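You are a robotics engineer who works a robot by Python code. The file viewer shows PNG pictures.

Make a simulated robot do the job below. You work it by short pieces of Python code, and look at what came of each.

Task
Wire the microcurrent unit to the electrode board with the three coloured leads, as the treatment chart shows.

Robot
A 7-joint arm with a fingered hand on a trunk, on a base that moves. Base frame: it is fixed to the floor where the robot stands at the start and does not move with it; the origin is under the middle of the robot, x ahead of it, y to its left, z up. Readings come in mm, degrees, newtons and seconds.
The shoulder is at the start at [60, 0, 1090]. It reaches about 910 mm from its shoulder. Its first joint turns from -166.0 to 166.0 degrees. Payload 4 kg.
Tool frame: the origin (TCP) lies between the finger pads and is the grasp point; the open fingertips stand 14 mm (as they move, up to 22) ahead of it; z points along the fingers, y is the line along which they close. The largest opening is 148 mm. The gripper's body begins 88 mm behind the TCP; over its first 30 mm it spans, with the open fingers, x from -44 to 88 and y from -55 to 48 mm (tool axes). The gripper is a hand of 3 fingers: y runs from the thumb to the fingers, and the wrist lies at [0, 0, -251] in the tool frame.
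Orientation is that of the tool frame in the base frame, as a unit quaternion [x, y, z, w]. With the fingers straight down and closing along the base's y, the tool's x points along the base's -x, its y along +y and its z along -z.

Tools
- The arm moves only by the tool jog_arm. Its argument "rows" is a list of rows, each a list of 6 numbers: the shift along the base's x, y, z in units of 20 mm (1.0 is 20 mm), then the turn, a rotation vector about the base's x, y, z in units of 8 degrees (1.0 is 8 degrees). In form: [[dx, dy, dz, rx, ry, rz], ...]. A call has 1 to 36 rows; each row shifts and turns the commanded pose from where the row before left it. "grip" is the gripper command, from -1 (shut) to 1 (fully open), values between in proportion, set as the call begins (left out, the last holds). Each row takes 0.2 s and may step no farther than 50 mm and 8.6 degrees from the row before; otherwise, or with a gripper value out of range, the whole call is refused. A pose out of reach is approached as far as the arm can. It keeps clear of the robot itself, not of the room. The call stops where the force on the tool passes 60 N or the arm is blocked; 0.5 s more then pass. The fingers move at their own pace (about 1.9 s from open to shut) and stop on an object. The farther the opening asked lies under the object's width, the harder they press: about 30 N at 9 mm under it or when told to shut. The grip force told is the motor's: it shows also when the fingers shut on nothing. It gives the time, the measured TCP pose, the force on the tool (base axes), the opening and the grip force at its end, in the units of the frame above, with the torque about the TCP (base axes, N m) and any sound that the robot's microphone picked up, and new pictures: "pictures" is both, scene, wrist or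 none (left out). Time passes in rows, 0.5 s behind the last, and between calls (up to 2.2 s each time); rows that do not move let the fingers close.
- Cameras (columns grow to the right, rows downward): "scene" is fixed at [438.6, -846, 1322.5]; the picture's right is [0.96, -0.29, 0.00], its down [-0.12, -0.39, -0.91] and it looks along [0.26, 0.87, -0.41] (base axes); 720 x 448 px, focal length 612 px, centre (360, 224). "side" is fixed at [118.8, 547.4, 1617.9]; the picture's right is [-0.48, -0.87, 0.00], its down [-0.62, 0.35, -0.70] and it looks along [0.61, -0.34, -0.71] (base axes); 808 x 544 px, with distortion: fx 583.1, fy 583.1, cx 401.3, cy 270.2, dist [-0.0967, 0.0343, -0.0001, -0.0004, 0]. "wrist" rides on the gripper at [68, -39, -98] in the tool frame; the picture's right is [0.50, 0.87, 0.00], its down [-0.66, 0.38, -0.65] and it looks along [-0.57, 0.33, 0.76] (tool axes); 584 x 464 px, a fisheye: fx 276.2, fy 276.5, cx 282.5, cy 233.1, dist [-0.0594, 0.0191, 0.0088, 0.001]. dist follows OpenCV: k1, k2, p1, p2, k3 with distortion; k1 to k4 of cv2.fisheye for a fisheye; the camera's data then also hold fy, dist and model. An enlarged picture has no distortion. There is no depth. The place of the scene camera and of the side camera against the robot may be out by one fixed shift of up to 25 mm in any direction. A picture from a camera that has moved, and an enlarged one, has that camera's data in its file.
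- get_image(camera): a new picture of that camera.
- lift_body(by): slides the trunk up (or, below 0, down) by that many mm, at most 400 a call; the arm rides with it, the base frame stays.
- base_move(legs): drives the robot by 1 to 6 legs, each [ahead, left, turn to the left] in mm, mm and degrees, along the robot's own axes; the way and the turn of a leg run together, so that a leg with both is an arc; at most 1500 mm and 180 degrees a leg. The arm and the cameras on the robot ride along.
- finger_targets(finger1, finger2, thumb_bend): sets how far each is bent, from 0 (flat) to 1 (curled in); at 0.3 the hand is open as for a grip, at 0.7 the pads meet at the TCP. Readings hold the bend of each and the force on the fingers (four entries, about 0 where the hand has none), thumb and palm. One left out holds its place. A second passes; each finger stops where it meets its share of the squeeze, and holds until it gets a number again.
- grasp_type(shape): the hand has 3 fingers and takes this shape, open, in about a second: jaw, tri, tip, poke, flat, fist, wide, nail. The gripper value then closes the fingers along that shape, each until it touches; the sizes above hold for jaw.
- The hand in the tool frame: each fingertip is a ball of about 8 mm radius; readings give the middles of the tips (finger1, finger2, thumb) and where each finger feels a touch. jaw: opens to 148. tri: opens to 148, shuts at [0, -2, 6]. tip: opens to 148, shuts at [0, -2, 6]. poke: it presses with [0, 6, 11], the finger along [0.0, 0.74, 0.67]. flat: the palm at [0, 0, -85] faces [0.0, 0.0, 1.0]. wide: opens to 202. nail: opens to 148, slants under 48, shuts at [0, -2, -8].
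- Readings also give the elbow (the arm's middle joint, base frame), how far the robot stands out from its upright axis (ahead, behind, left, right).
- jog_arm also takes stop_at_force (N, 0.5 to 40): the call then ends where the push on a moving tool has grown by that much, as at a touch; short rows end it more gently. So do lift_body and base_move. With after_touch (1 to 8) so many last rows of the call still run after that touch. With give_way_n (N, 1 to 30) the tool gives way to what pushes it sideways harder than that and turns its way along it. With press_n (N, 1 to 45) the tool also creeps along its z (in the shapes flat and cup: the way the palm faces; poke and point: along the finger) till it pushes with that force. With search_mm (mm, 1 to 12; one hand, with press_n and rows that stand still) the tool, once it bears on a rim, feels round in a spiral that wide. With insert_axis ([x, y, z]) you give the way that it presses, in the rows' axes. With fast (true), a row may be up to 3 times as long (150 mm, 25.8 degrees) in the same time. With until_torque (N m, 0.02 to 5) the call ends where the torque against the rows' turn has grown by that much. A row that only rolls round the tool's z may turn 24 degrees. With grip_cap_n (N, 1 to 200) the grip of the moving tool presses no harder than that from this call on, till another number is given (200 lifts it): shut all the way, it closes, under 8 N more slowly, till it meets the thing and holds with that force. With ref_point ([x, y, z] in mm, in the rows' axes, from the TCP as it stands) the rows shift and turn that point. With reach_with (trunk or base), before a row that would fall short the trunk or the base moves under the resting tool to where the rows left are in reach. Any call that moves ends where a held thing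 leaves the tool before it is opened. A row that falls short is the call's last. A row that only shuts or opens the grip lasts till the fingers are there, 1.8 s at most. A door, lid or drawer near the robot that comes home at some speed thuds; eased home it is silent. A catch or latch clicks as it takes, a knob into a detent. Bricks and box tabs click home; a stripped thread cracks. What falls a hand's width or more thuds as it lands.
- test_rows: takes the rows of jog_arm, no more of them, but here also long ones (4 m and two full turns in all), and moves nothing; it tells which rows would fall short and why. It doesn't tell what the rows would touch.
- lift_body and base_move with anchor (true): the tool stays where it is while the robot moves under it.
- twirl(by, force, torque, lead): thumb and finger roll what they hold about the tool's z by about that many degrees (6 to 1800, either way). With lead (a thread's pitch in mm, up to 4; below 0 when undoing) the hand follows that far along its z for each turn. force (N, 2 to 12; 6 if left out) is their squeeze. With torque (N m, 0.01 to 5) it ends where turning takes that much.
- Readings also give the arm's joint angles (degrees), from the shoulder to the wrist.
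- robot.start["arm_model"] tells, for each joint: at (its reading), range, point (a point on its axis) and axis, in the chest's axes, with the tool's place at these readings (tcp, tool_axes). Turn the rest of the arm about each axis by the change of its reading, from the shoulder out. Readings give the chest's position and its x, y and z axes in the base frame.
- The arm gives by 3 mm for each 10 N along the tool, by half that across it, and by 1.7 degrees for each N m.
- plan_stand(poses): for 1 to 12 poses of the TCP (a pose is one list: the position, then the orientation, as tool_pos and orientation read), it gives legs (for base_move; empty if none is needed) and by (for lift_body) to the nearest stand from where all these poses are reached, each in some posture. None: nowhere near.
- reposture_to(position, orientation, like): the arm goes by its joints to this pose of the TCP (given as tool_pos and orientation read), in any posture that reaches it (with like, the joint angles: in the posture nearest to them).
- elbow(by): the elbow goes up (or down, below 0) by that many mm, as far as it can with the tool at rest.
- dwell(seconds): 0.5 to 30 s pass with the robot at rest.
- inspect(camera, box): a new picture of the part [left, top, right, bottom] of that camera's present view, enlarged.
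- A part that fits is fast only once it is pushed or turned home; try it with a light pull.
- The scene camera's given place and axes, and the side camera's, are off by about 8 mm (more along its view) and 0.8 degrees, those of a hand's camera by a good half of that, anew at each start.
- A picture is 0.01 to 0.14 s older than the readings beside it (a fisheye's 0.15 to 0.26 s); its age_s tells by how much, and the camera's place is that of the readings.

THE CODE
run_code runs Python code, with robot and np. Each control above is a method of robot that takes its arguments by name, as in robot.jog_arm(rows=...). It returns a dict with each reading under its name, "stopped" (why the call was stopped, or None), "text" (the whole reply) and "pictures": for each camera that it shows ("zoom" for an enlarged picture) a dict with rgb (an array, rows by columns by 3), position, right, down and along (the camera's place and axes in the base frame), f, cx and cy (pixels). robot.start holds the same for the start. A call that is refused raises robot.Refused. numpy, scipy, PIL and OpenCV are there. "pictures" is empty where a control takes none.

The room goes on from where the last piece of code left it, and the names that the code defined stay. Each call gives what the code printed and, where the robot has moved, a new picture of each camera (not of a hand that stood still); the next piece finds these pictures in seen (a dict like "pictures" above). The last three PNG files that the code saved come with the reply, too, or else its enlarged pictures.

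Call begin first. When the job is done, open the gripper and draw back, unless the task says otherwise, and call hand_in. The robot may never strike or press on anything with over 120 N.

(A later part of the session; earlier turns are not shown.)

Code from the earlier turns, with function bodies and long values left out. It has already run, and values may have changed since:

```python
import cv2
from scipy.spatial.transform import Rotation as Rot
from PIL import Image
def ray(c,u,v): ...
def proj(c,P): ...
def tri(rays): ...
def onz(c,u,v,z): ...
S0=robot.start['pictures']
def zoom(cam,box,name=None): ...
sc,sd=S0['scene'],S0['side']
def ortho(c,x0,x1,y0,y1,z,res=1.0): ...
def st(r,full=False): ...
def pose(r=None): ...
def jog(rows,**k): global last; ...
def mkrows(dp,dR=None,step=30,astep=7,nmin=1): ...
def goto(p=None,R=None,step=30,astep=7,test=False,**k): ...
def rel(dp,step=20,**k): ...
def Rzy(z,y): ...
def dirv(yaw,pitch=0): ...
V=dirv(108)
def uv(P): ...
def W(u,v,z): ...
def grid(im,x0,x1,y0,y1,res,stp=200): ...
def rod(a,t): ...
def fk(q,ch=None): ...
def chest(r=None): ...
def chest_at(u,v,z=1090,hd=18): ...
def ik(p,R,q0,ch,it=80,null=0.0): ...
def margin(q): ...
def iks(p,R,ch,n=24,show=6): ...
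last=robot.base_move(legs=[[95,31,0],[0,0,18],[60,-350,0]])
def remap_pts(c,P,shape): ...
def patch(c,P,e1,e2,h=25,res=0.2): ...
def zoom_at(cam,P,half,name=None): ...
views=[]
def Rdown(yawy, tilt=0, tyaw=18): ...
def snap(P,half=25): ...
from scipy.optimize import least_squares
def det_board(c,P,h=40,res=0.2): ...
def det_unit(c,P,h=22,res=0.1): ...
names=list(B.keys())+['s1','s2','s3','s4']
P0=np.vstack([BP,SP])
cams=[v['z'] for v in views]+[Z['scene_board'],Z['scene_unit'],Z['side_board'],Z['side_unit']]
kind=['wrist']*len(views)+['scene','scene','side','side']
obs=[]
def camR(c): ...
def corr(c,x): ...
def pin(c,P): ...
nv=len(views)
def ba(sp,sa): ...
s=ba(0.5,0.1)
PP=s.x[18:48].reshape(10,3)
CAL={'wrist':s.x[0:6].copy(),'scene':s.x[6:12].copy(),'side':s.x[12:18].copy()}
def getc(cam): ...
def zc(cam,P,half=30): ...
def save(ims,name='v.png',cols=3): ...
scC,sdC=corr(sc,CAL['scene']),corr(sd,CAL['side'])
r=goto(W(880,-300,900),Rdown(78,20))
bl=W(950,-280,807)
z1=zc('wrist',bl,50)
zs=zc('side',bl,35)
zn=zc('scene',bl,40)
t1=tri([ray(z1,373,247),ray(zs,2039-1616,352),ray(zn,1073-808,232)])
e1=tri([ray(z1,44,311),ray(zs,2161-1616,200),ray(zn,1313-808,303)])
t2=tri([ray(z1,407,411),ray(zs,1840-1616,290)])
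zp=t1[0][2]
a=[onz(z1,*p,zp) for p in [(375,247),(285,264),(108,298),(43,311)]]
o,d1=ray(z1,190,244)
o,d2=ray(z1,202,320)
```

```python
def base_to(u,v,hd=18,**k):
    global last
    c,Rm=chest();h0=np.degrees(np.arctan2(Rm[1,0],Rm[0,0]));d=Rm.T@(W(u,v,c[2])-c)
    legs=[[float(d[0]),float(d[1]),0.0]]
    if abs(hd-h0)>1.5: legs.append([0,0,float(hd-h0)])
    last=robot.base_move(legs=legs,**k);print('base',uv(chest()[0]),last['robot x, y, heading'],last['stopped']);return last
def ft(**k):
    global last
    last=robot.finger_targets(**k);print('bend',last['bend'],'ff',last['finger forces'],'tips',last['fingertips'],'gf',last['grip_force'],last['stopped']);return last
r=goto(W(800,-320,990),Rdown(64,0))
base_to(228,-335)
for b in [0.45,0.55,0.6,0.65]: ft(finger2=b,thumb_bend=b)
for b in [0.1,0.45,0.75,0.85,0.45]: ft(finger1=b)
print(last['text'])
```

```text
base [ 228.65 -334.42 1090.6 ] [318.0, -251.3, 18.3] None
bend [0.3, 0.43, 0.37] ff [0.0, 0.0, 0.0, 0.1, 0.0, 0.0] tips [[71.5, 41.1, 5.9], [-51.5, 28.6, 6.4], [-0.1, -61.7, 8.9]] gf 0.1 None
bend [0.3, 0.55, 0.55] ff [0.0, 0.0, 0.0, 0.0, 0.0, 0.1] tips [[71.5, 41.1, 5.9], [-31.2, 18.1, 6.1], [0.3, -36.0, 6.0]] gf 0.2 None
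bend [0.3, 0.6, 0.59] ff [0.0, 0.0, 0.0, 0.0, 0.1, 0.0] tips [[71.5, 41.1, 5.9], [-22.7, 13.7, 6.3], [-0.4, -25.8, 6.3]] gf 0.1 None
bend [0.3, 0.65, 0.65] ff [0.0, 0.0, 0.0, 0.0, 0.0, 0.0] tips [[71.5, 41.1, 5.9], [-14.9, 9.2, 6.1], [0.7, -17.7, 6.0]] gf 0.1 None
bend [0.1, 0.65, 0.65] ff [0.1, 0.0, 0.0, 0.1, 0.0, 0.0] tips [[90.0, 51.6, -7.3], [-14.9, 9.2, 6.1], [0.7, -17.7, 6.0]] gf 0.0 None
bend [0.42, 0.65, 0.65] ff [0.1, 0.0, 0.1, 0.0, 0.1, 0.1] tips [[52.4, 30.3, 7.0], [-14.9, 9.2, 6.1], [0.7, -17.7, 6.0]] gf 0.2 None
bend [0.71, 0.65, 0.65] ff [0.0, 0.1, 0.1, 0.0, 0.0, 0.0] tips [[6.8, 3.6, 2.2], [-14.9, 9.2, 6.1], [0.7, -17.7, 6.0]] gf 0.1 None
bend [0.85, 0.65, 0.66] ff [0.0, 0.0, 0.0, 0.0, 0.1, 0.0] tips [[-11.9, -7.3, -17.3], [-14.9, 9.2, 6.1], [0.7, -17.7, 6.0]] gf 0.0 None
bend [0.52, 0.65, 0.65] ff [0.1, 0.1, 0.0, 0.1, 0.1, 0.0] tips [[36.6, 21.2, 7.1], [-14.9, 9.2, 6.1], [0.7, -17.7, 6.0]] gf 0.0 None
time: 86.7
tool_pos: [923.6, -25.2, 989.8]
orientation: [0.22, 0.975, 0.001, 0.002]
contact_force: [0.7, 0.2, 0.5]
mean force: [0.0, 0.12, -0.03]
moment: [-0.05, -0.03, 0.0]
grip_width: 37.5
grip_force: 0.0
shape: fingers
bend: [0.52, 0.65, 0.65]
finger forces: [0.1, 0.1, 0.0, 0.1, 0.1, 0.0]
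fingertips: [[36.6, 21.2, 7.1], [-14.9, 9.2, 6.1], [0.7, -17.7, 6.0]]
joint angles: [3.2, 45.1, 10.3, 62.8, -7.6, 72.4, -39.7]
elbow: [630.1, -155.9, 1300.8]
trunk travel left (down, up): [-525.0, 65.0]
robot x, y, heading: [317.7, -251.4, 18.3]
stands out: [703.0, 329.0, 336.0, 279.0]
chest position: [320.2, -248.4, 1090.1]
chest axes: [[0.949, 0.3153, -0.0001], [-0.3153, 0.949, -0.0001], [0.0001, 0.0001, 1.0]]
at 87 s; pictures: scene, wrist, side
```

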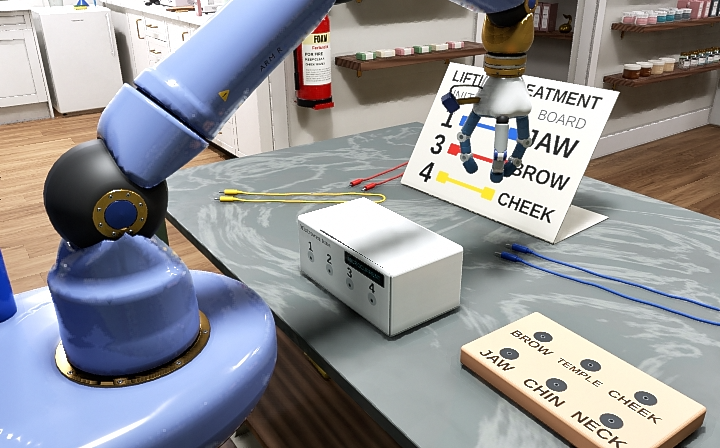

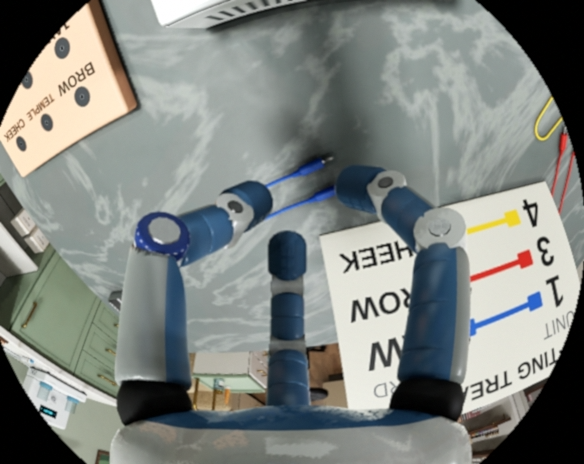

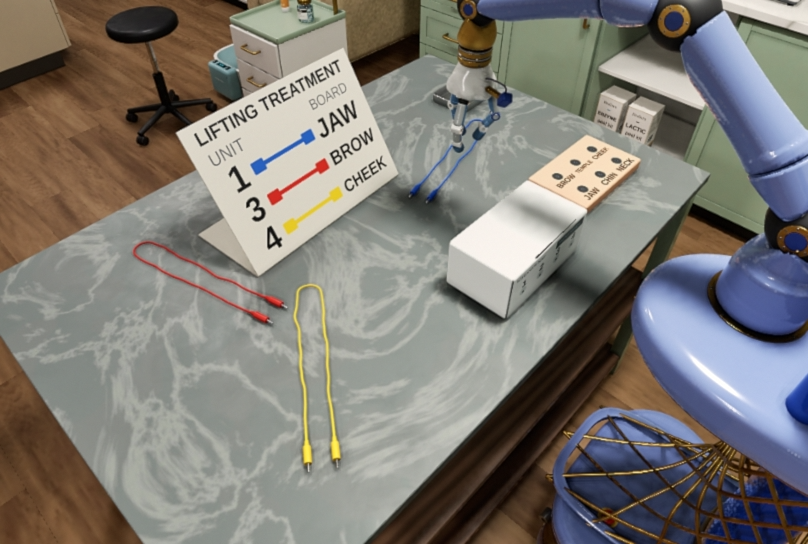

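```python
FT=np.array([np.cos(np.pi/6),0.5,0]);ST=np.array([-0.5,np.cos(np.pi/6),0])
PINCH=-8*FT+np.array([0,0,6.])
def Rzf(z,f):
    z=np.array(z,float);z/=np.linalg.norm(z);f=np.array(f,float);f=f-z*(f@z);f/=np.linalg.norm(f)
    return Rot.from_matrix(np.stack([f,np.cross(z,f),z],1)@np.stack([FT,ST,[0,0,1]],1).T)
def Rpick(yaw,al):
    return Rzf(dirv(yaw,al),dirv(yaw,al-90))
def tcp_for(P,R,loc=PINCH): return np.array(P)-R.apply(loc)
def tw(loc,r=None):
    p,R=pose(r);return p+R.apply(loc)
def wt(P,r=None):
    p,R=pose(r);return R.inv().apply(np.array(P)-p)
tip=np.array([972.2,35.0,806]);yaw=123.3
Pp=tip-34*dirv(yaw)
R=Rpick(yaw,86)
iks(tcp_for(Pp,R),R,chest(),n=6)
ft(finger1=0.42,finger2=0.6,thumb_bend=0.6)
goto(tcp_for(Pp+[0,0,30],R),R,test=True)
r=goto(tcp_for(Pp+[0,0,80],R),R);r=goto(tcp_for(Pp+[0,0,30],R),R,step=15);st(r,True);print(tw(PINCH),Pp)
robot.dwell(seconds=0.5)
def mark(c,Ps,col=(255,0,255)):
    im=c['rgb'].copy()
    for p in proj(c,Ps): cv2.drawMarker(im,(int(round(p[0])),int(round(p[1]))),col,cv2.MARKER_CROSS,12,1)
    return im
Ps=np.array([tip,Pp,tip-53*dirv(yaw)])
z1=zc('wrist',Ps,45);z2=zc('side',Ps,25)
tips=tw(np.array(last['fingertips']))
save([mark(z1,np.vstack([Ps,tips])),mark(z2,np.vstack([Ps,tips]))],cols=2)
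```

```text
[  2.  81.  16.  25. -13.  76. -40.] margin 23.0 elbow uv [ 626. -332. 1110.]
   [ -5.  81. -16.  25.  20.  77. -48.] margin 23.0 elbow uv [ 625. -312. 1110.]
bend [0.42, 0.6, 0.6] ff [0.0, 0.0, 0.0, 0.1, 0.0, 0.1] tips [[51.8, 30.4, 5.6], [-22.3, 13.1, 5.8], [-0.2, -26.5, 5.8]] gf 0.0 None
every row is in reach
fingertips at the last pose, as now bent (base frame): [[954.0, 64.0, 841.0], [1012.0, 15.0, 836.0], [974.0, -9.0, 836.0]]
t 90.5 pos [987.5  12.9 840.2] F [ 0.4 -0.4  0.5] M [-0.01  0.03  0.03] w 60.9 gf 0.0 stopped None
  bend [0.42, 0.6, 0.6] ff [0.1, 0.0, 0.0, 0.0, 0.0, 0.0] tips [[51.8, 30.4, 5.6], [-22.3, 13.1, 5.8], [-0.2, -26.5, 5.8]] q [0.4, 78.4, 10.6, 23.9, -6.4, 78.8, -42.1]
[991.68   6.62 833.64] [990.87   6.58 806.  ]
at 91 s; pictures: scene, wrist, side, v.png
```

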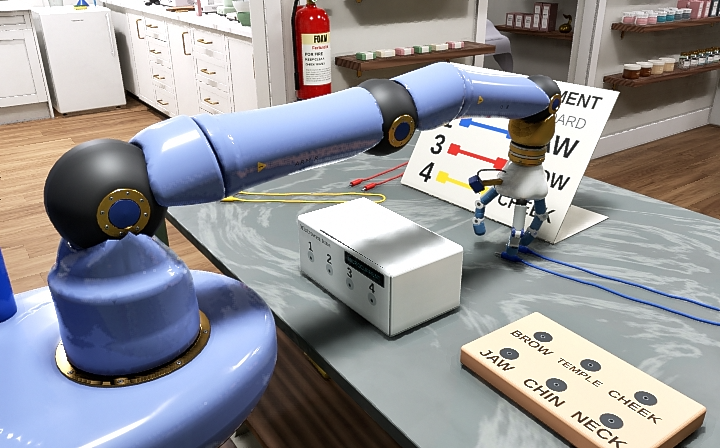

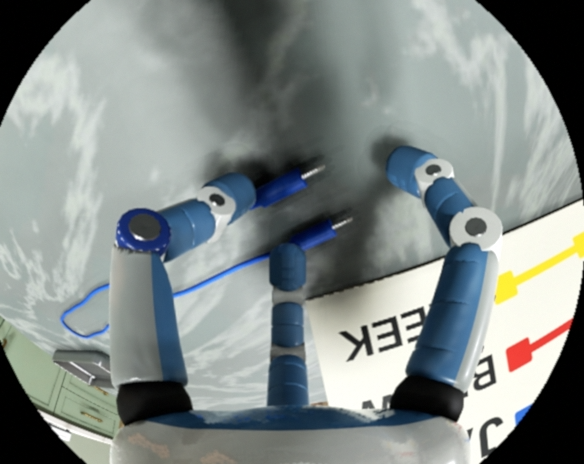

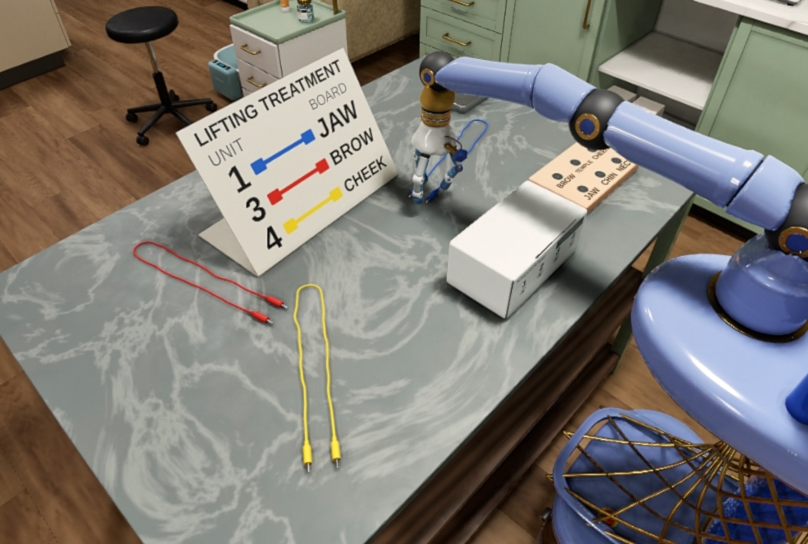

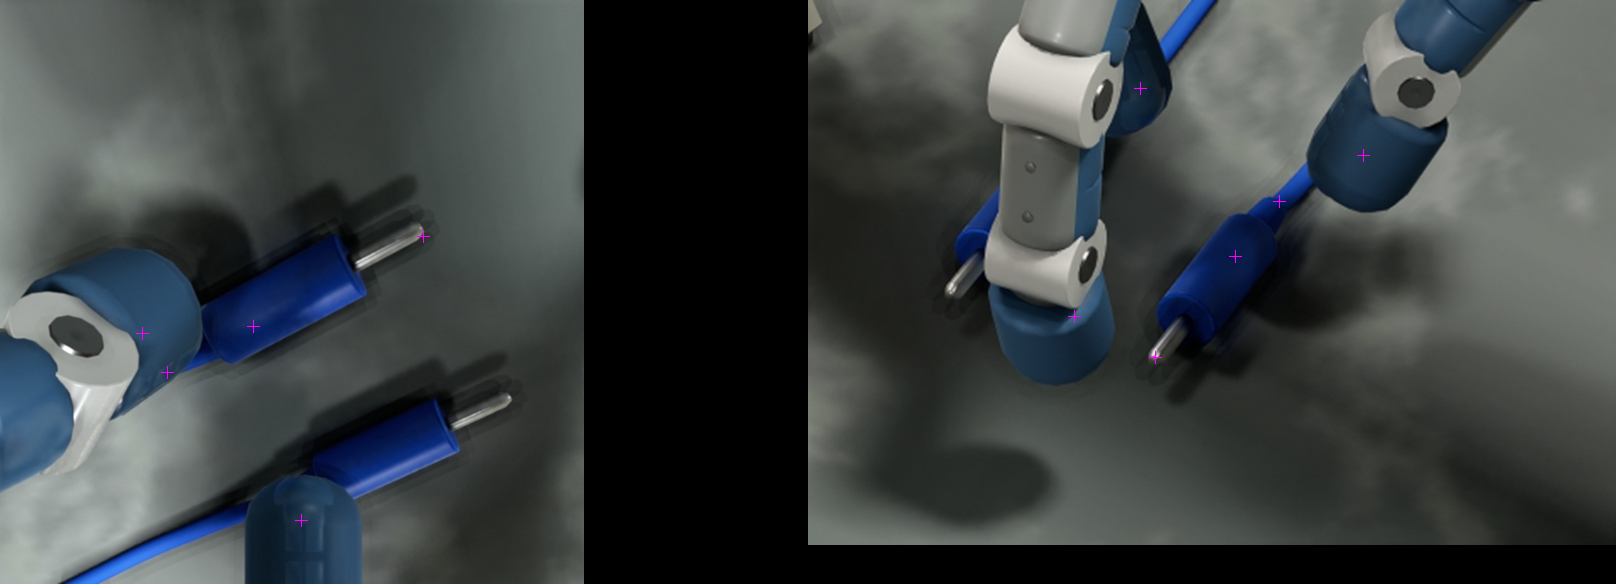

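```python
r=goto(tcp_for(Pp+[0,0,10],R),R,step=8);st(r)
r=rel([0,0,-14],step=1.0,stop_at_force=3);st(r,True);print(tw(np.array(last['fingertips'])));print(r['text'][:300])
```

```text
t 91.8 pos [985.6  12.3 823.1] F [-0.5  0.8  1. ] M [0.01 0.01 0.03] w 60.9 gf 0.0 stopped None
t 94.3 pos [986.8  13.7 815.8] F [-0.1  0.7  2.9] M [-0.04 -0.05  0.01] w 61.8 gf 1.5 stopped stopped in row 10: the force on the tool changed by as much as was asked; the commanded pose now lies on the row's line, as far along as the tool got
  bend [0.42, 0.6, 0.59] ff [0.0, 2.3, 0.1, 0.0, 0.0, 0.0] tips [[51.8, 30.4, 5.6], [-21.4, 12.8, 6.1], [-0.1, -27.2, 6.3]] q [0.0, 81.1, 10.2, 22.7, -6.6, 77.6, -41.5]
[[ 954.27   64.47  813.95]
 [1011.43   15.73  808.87]
 [ 974.31  -10.25  808.75]]
time: 94.3
tool_pos: [986.8, 13.7, 815.8]
orientation: [0.233, 0.972, 0.02, -0.024]
contact_force: [-0.1, 0.7, 2.9]
moment: [-0.04, -0.05, 0.01]
grip_width: 61.8
grip_force: 1.5
shape: fingers
bend: [0.42, 0.6, 0.59]
finger forces: [0.0, 2.3, 0.1, 0.0, 0.0, 0.0]
fingertips: [[51.8, 30.4, 5.6], [-21.
at 94 s; pictures: scene, wrist, side
```

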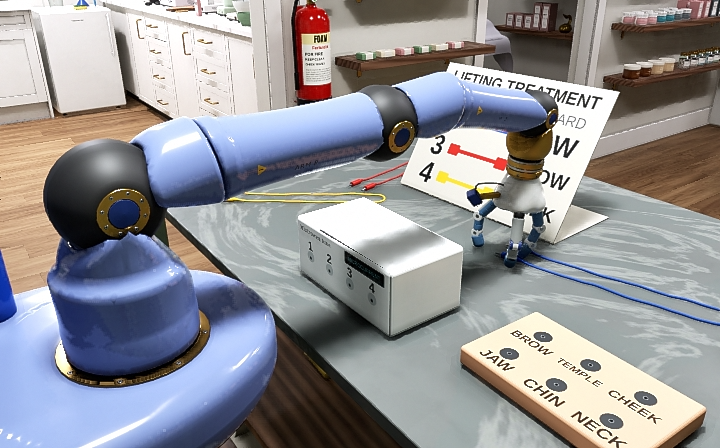

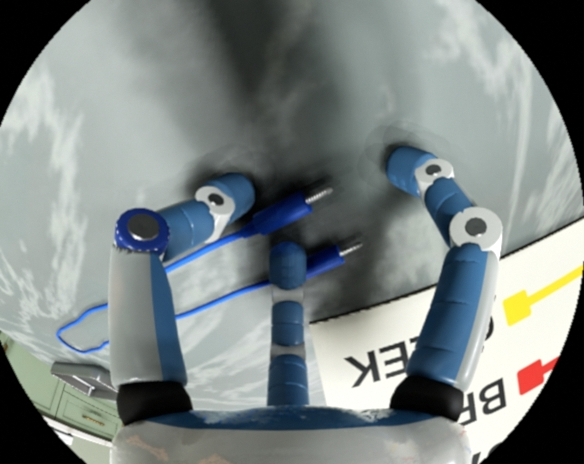

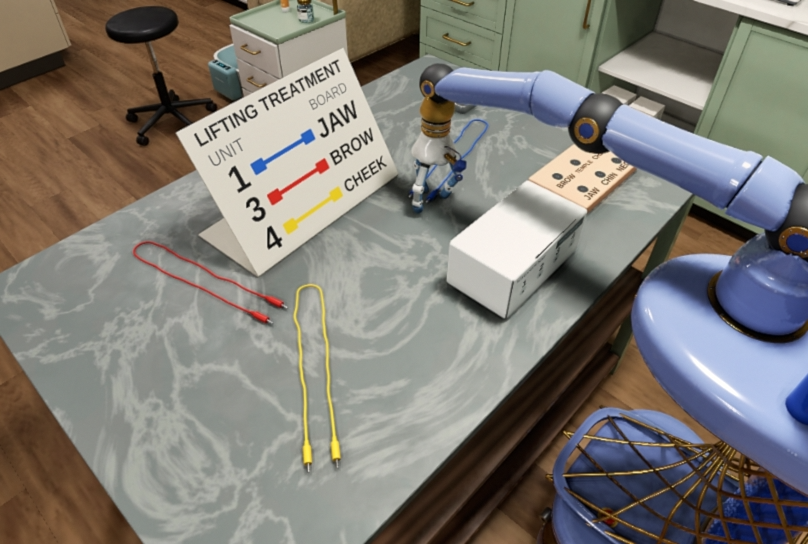

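```python
r=rel([0,0,0.4]);st(r)
for b in [0.645,0.67,0.69]:
    ft(finger2=b,thumb_bend=b);st(last)
print(last['text'])
z1=zc('wrist',Ps,45);z2=zc('side',Ps,25)
save([z1,z2],cols=2)
```

```text
t 95.0 pos [986.7  13.9 816.2] F [ 0.  -0.2 -0.2] M [-0.06 -0.01 -0.01] w 60.9 gf 0.1 stopped None
bend [0.42, 0.64, 0.64] ff [0.0, 0.0, 0.1, 0.1, 0.0, 0.0] tips [[51.8, 30.4, 5.6], [-16.9, 10.0, 5.6], [0.2, -19.1, 5.5]] gf 0.2 None
t 96.0 pos [986.8  13.9 816.2] F [ 0.6  0.2 -0.2] M [0.02 0.03 0.01] w 56.1 gf 0.2 stopped None
bend [0.42, 0.67, 0.67] ff [0.0, 2.0, 0.0, 0.0, 1.6, 0.1] tips [[51.8, 30.4, 5.6], [-11.7, 7.4, 6.3], [0.0, -14.7, 5.7]] gf 1.6 None
t 97.3 pos [986.8  13.4 816.7] F [ 0.  -0.3  0. ] M [ 0.01 -0.01 -0.03] w 52.4 gf 1.6 stopped None
bend [0.42, 0.66, 0.7] ff [0.1, 11.8, 0.0, 0.0, 9.6, 0.0] tips [[51.8, 30.4, 5.6], [-10.5, 9.6, 9.0], [-0.8, -6.1, 6.5]] gf 10.7 None
t 98.2 pos [987.1  12.5 819.3] F [ 0.4 -0.3  3.2] M [-0.02 -0.06  0.  ] w 47.8 gf 10.7 stopped None
time: 98.2
tool_pos: [987.1, 12.5, 819.3]
orientation: [0.233, 0.972, 0.021, -0.025]
contact_force: [0.4, -0.3, 3.2]
mean force: [0.17, -0.85, 3.06]
moment: [-0.02, -0.06, 0.0]
grip_width: 47.8
grip_force: 10.7
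shape: fingers
bend: [0.42, 0.66, 0.7]
finger forces: [0.1, 11.8, 0.0, 0.0, 9.6, 0.0]
fingertips: [[51.8, 30.4, 5.6], [-10.5, 9.6, 9.0], [-0.8, -6.1, 6.5]]
touch: [-, [-7.7, 4.7, 12.0], [-2.6, -3.5, 8.7]]
joint angles: [0.0, 81.1, 10.2, 22.2, -6.6, 78.0, -41.6]
elbow: [694.6, -118.0, 1108.0]
trunk travel left (down, up): [-525.0, 65.0]
robot x, y, heading: [317.7, -251.4, 18.3]
stands out: [770.0, 329.0, 336.0, 279.0]
chest position: [320.1, -248.5, 1090.1]
chest axes: [[0.949, 0.3153, 0.0001], [-0.3153, 0.949, 0.0], [0.0, 0.0, 1.0]]
at 98 s; pictures: scene, wrist, side, v.png
```

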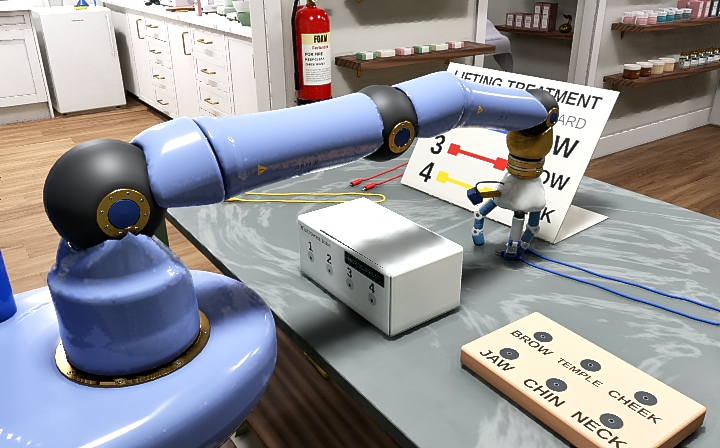

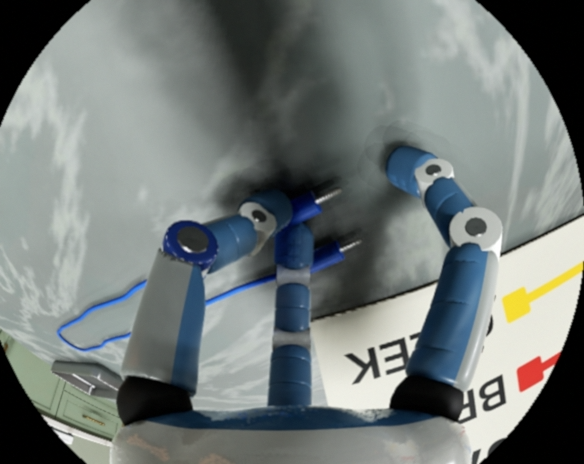

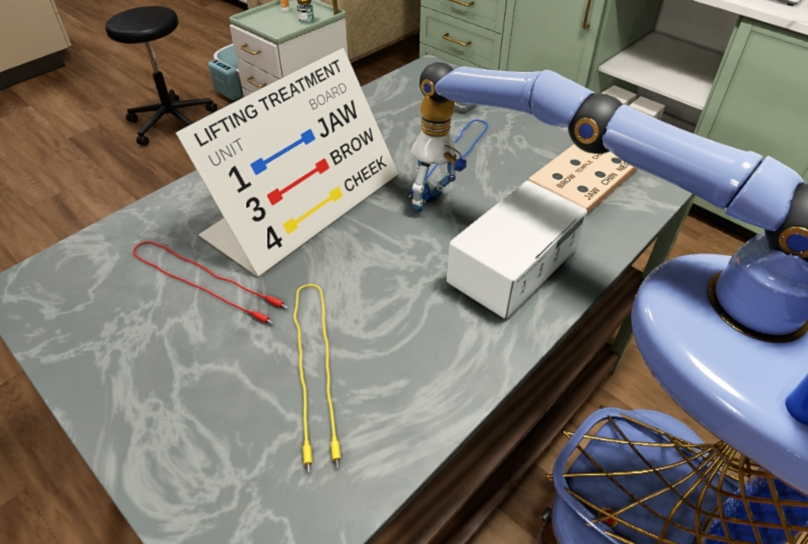

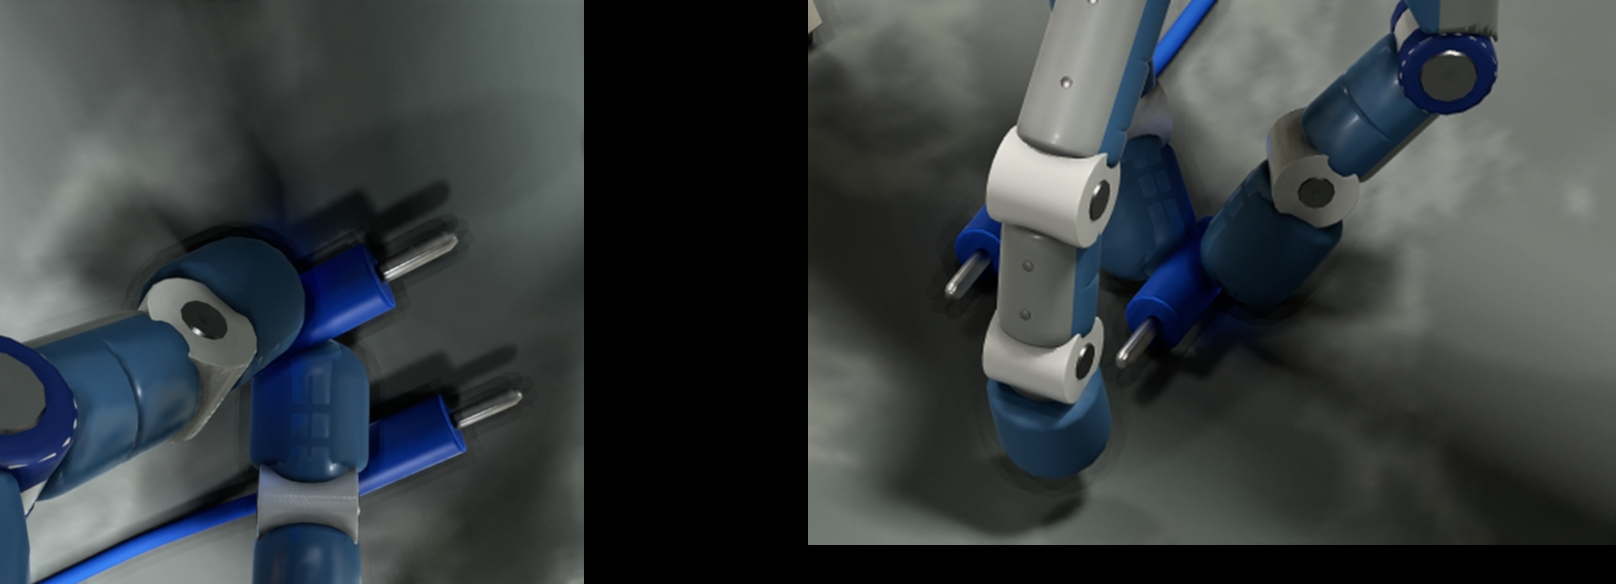

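```python
def st2(r=None):
    r=r or last;st(r);print('  bend',r['bend'],'ff',r['finger forces'],'tips',r['fingertips'],'touch',r.get('touch'))
r=rel([0,0,25],step=5);st2()
Ps2=Ps+[0,0,25]
z1=zc('wrist',Ps2,45);z2=zc('side',Ps2,22);z3=zc('scene',Ps2,22)
save([z1,z2,z3],cols=2)
```

```text
t 99.6 pos [986.2  11.1 842. ] F [0.1 0.  0. ] M [0.02 0.02 0.01] w 47.8 gf 9.2 stopped None
  bend [0.42, 0.66, 0.7] ff [0.1, 9.6, 0.1, 0.0, 9.1, 0.0] tips [[51.8, 30.4, 5.6], [-10.5, 9.6, 9.0], [-0.8, -6.1, 6.5]] touch [None, [-8.3, 5.5, 10.2], [-2.9, -4.0, 8.4]]
at 100 s; pictures: scene, wrist, side, v.png
```

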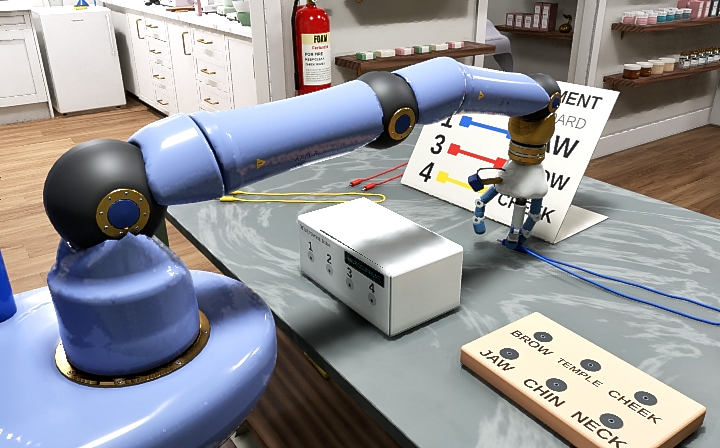

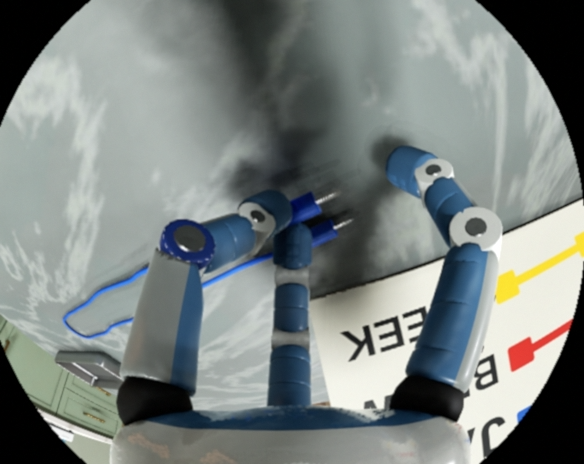

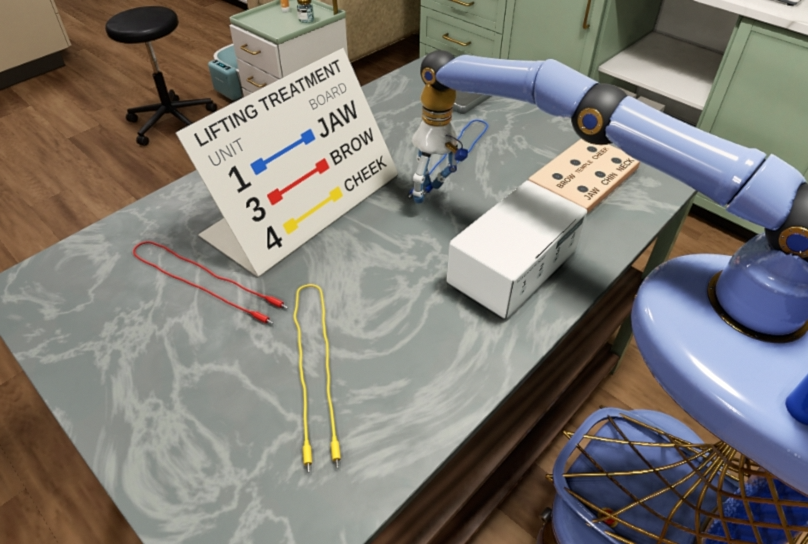

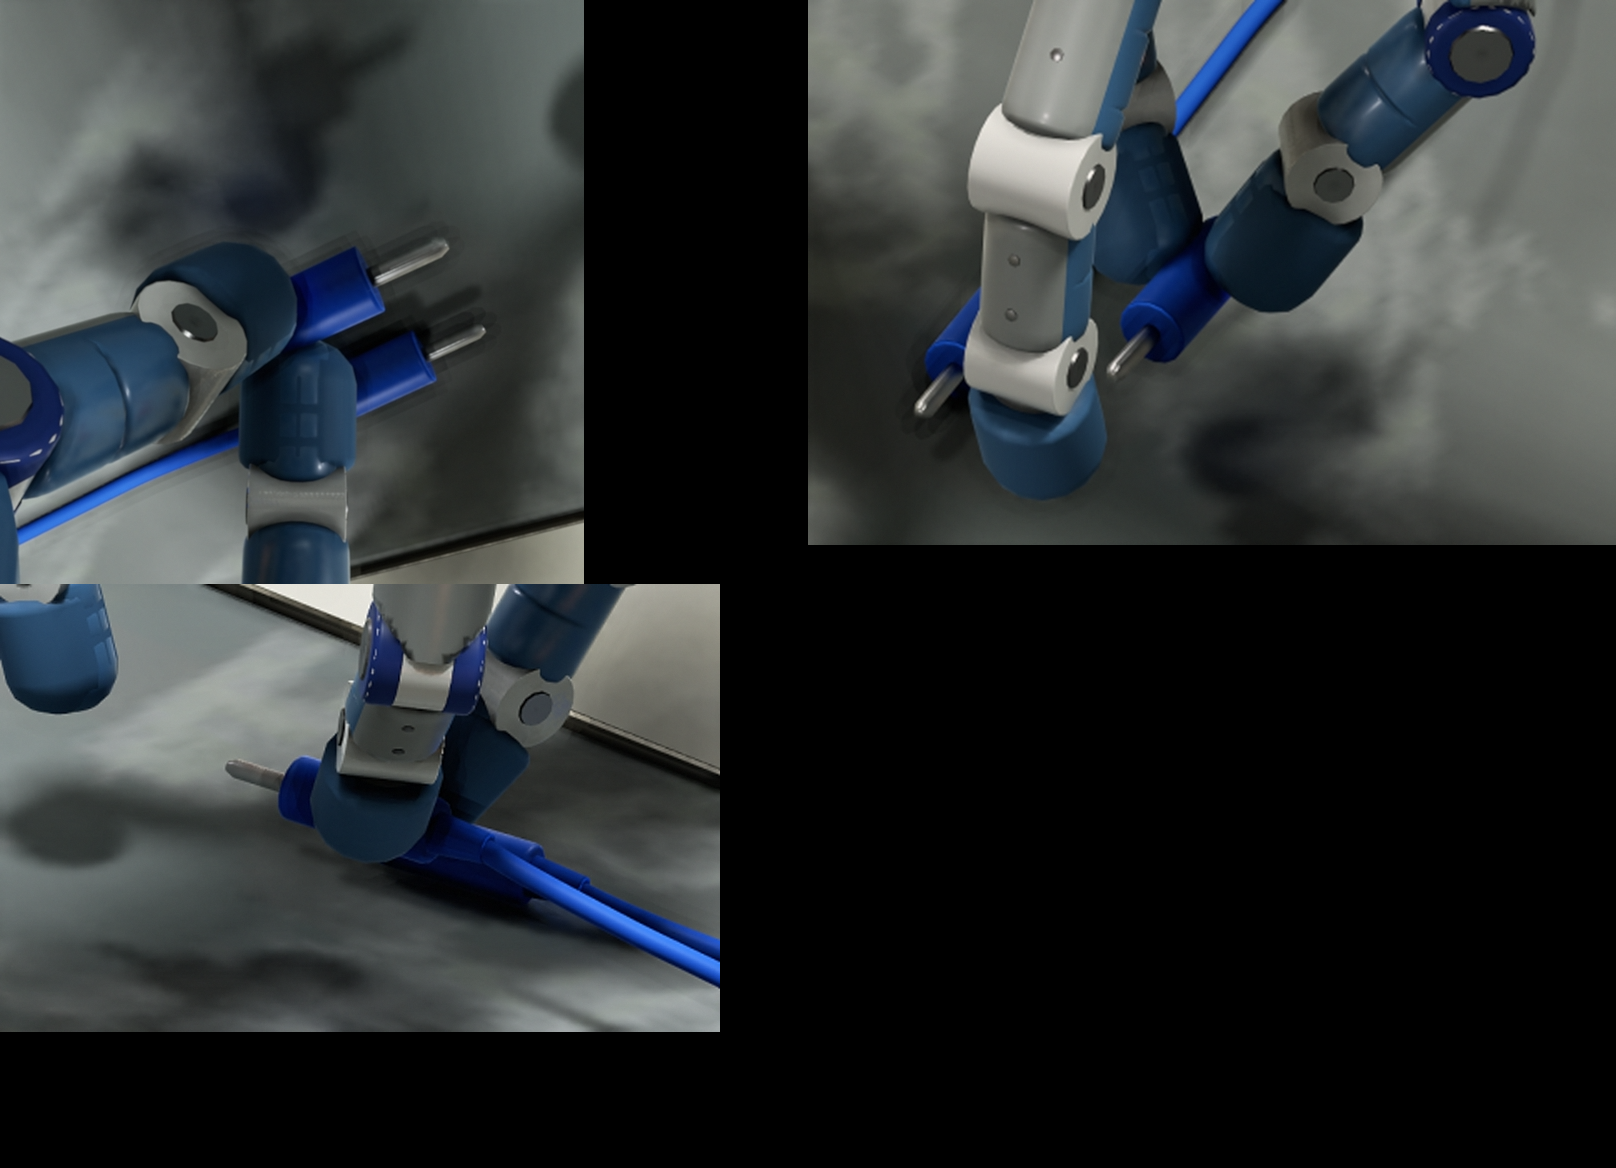

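```python
t=tri([ray(z1,447,244),ray(z2,302,377),ray(z3,228,183)]);b=tri([ray(z1,372,281),ray(z2,345,331)])
print(t,b)
tl,bl_=wt(t[0]),wt(b[0]);a=(tl-bl_)/np.linalg.norm(tl-bl_);print(tl,bl_,a)
for f in np.array(last['fingertips'])[1:]:
    d=f-tl;print('along',d@a,'perp',d-(d@a)*a,np.linalg.norm(d-(d@a)*a))
e=tri([ray(z3,490,266),ray(z1,448,244)])
tips=tw(np.array(last['fingertips']))
ax=np.array([t[0]-k*(t[0]-b[0])/np.linalg.norm(t[0]-b[0]) for k in (0,14,42,53)])
save([mark(z,np.vstack([ax,tips])) for z in (z1,z2,z3)],cols=2)
```

```text
(array([975.58,  40.02, 828.18]), array([0.87, 0.34, 0.67])) (array([983.25,  27.76, 828.03]), array([0.39, 0.39]))
[21.68 20.54 15.75] [ 9.31 13.09 14.94] [0.86 0.51 0.06]
along -33.53983742051023 perp [-3.49  6.33 -4.88] 8.716866152130445
along -33.46437921817794 perp [ 6.15 -9.41 -7.38] 13.446826704311617
at 100 s; pictures: v.png
```

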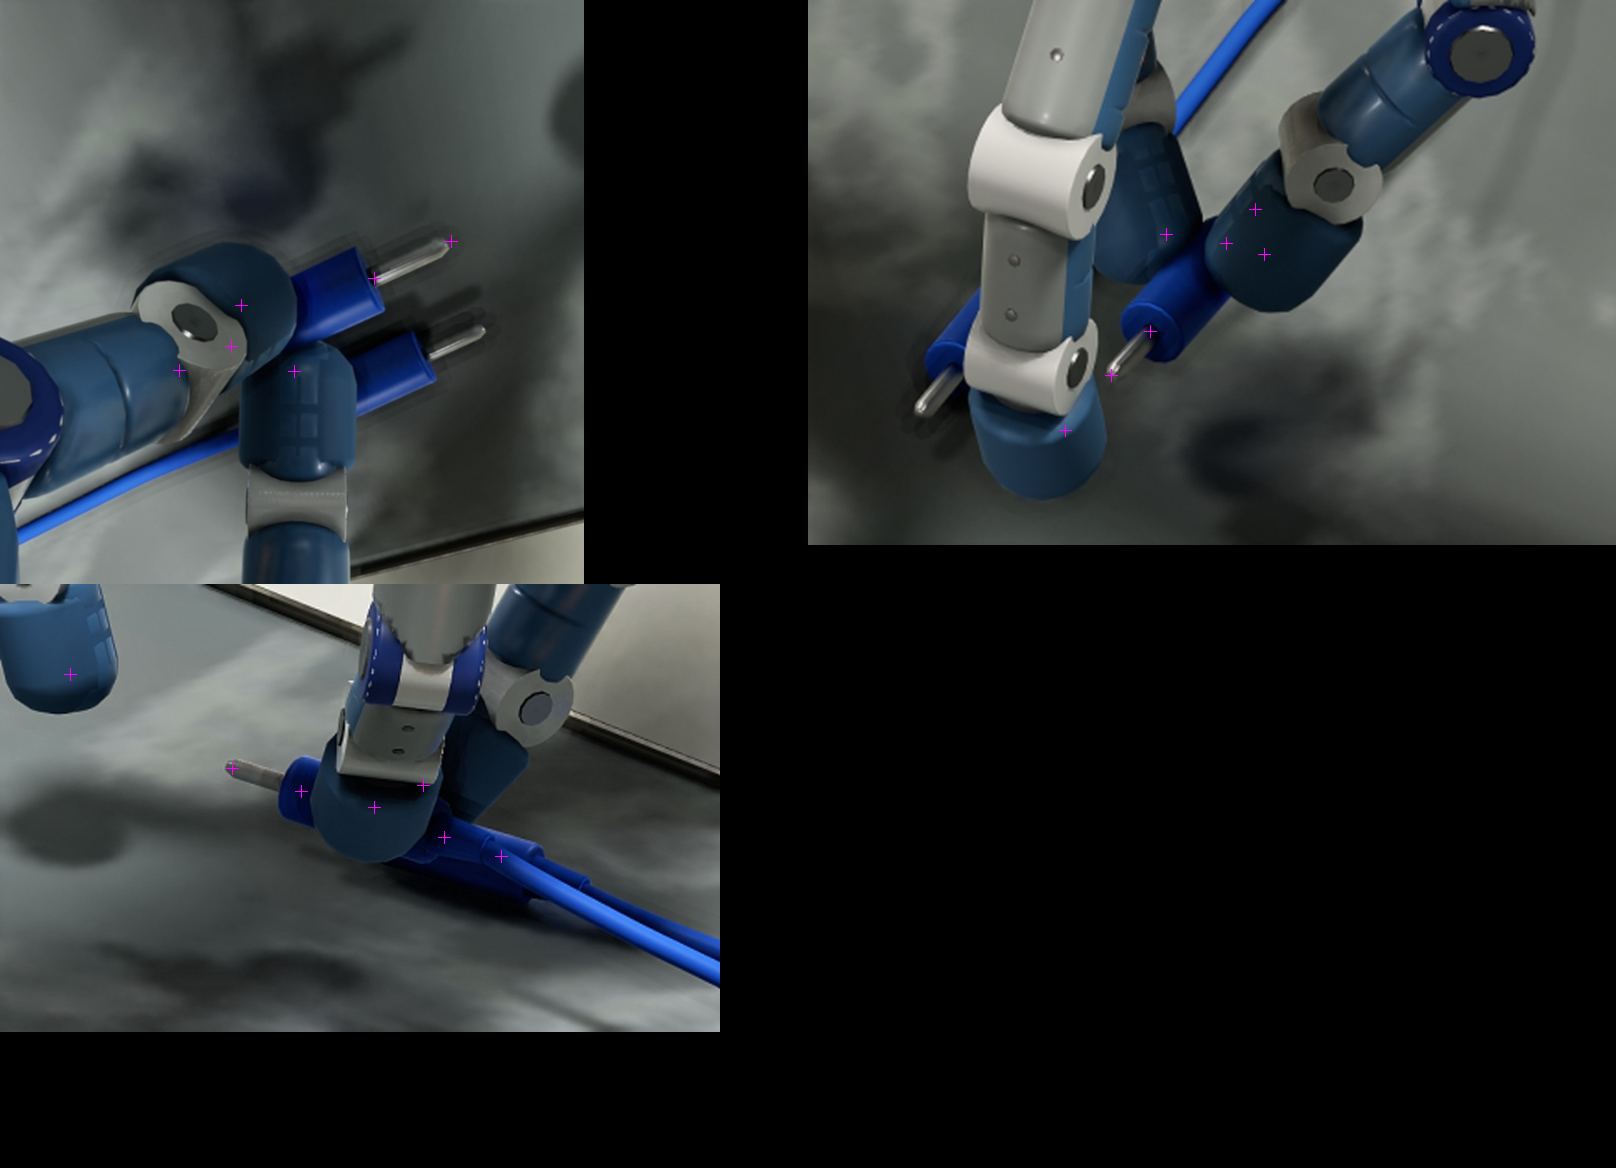

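```python
R=Rpick(108,86)
r=goto(tcp_for(W(872,-285,850),R),R,step=10,astep=3);st2()
for b in [0.5,0.55,0.58,0.61]:
    ft(finger1=b);print('   touch',last.get('touch'))
def look3(Ps,hw=45,hs=22,cams=('wrist','side','scene'),marks=None,name='v.png'):
    global ZZ
    ZZ=[zc(c,Ps,hw if c=='wrist' else hs) for c in cams]
    ims=[z['rgb'] if marks is None else mark(z,marks) for z in ZZ]
    if len(ims)==3:
        A=np.zeros((1040,1400,3),np.uint8)
        A[:ims[0].shape[0],:ims[0].shape[1]]=ims[0];A[:ims[1].shape[0],590:590+ims[1].shape[1]]=ims[1];A[590:590+ims[2].shape[0],:ims[2].shape[1]]=ims[2]
        Image.fromarray(A).save(name)
    else: save(ims,name,cols=2)
    return ZZ
look3(tw(np.array([PINCH,PINCH+30*FT,[0,0,35]])));
```

```text
t 100.8 pos [961.8  10.  847.7] F [-0.1 -0.6  0.6] M [-0.01 -0.02  0.  ] w 49.4 gf 0.1 stopped stopped in row 5: the held thing left the tool; the commanded pose is now the measured one
  bend [0.42, 0.69, 0.69] ff [0.0, 0.0, 0.0, 0.0, 0.0, 0.1] tips [[51.8, 30.4, 5.6], [-9.5, 2.8, 6.2], [-0.5, -10.4, 5.9]] touch None
bend [0.5, 0.69, 0.69] ff [0.0, 0.0, 0.0, 0.0, 0.0, 0.0] tips [[39.7, 23.4, 5.5], [-9.5, 2.8, 6.2], [-0.5, -10.4, 5.9]] gf 0.1 None
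   touch None
bend [0.55, 0.69, 0.69] ff [0.1, 0.0, 0.0, 0.0, 0.0, 0.0] tips [[31.7, 17.6, 5.9], [-9.5, 2.8, 6.2], [-0.5, -10.4, 5.9]] gf 0.0 None
   touch None
bend [0.57, 0.69, 0.69] ff [0.0, 0.0, 0.0, 0.1, 0.0, 0.1] tips [[28.2, 16.1, 5.8], [-9.5, 2.8, 6.2], [-0.5, -10.4, 5.9]] gf 0.1 None
   touch None
bend [0.61, 0.69, 0.69] ff [0.0, 0.0, 0.0, 0.0, 0.0, 0.1] tips [[21.0, 11.5, 5.6], [-9.5, 2.8, 6.2], [-0.5, -10.4, 5.9]] gf 0.1 None
   touch None
at 104 s; pictures: scene, wrist, side, v.png
```

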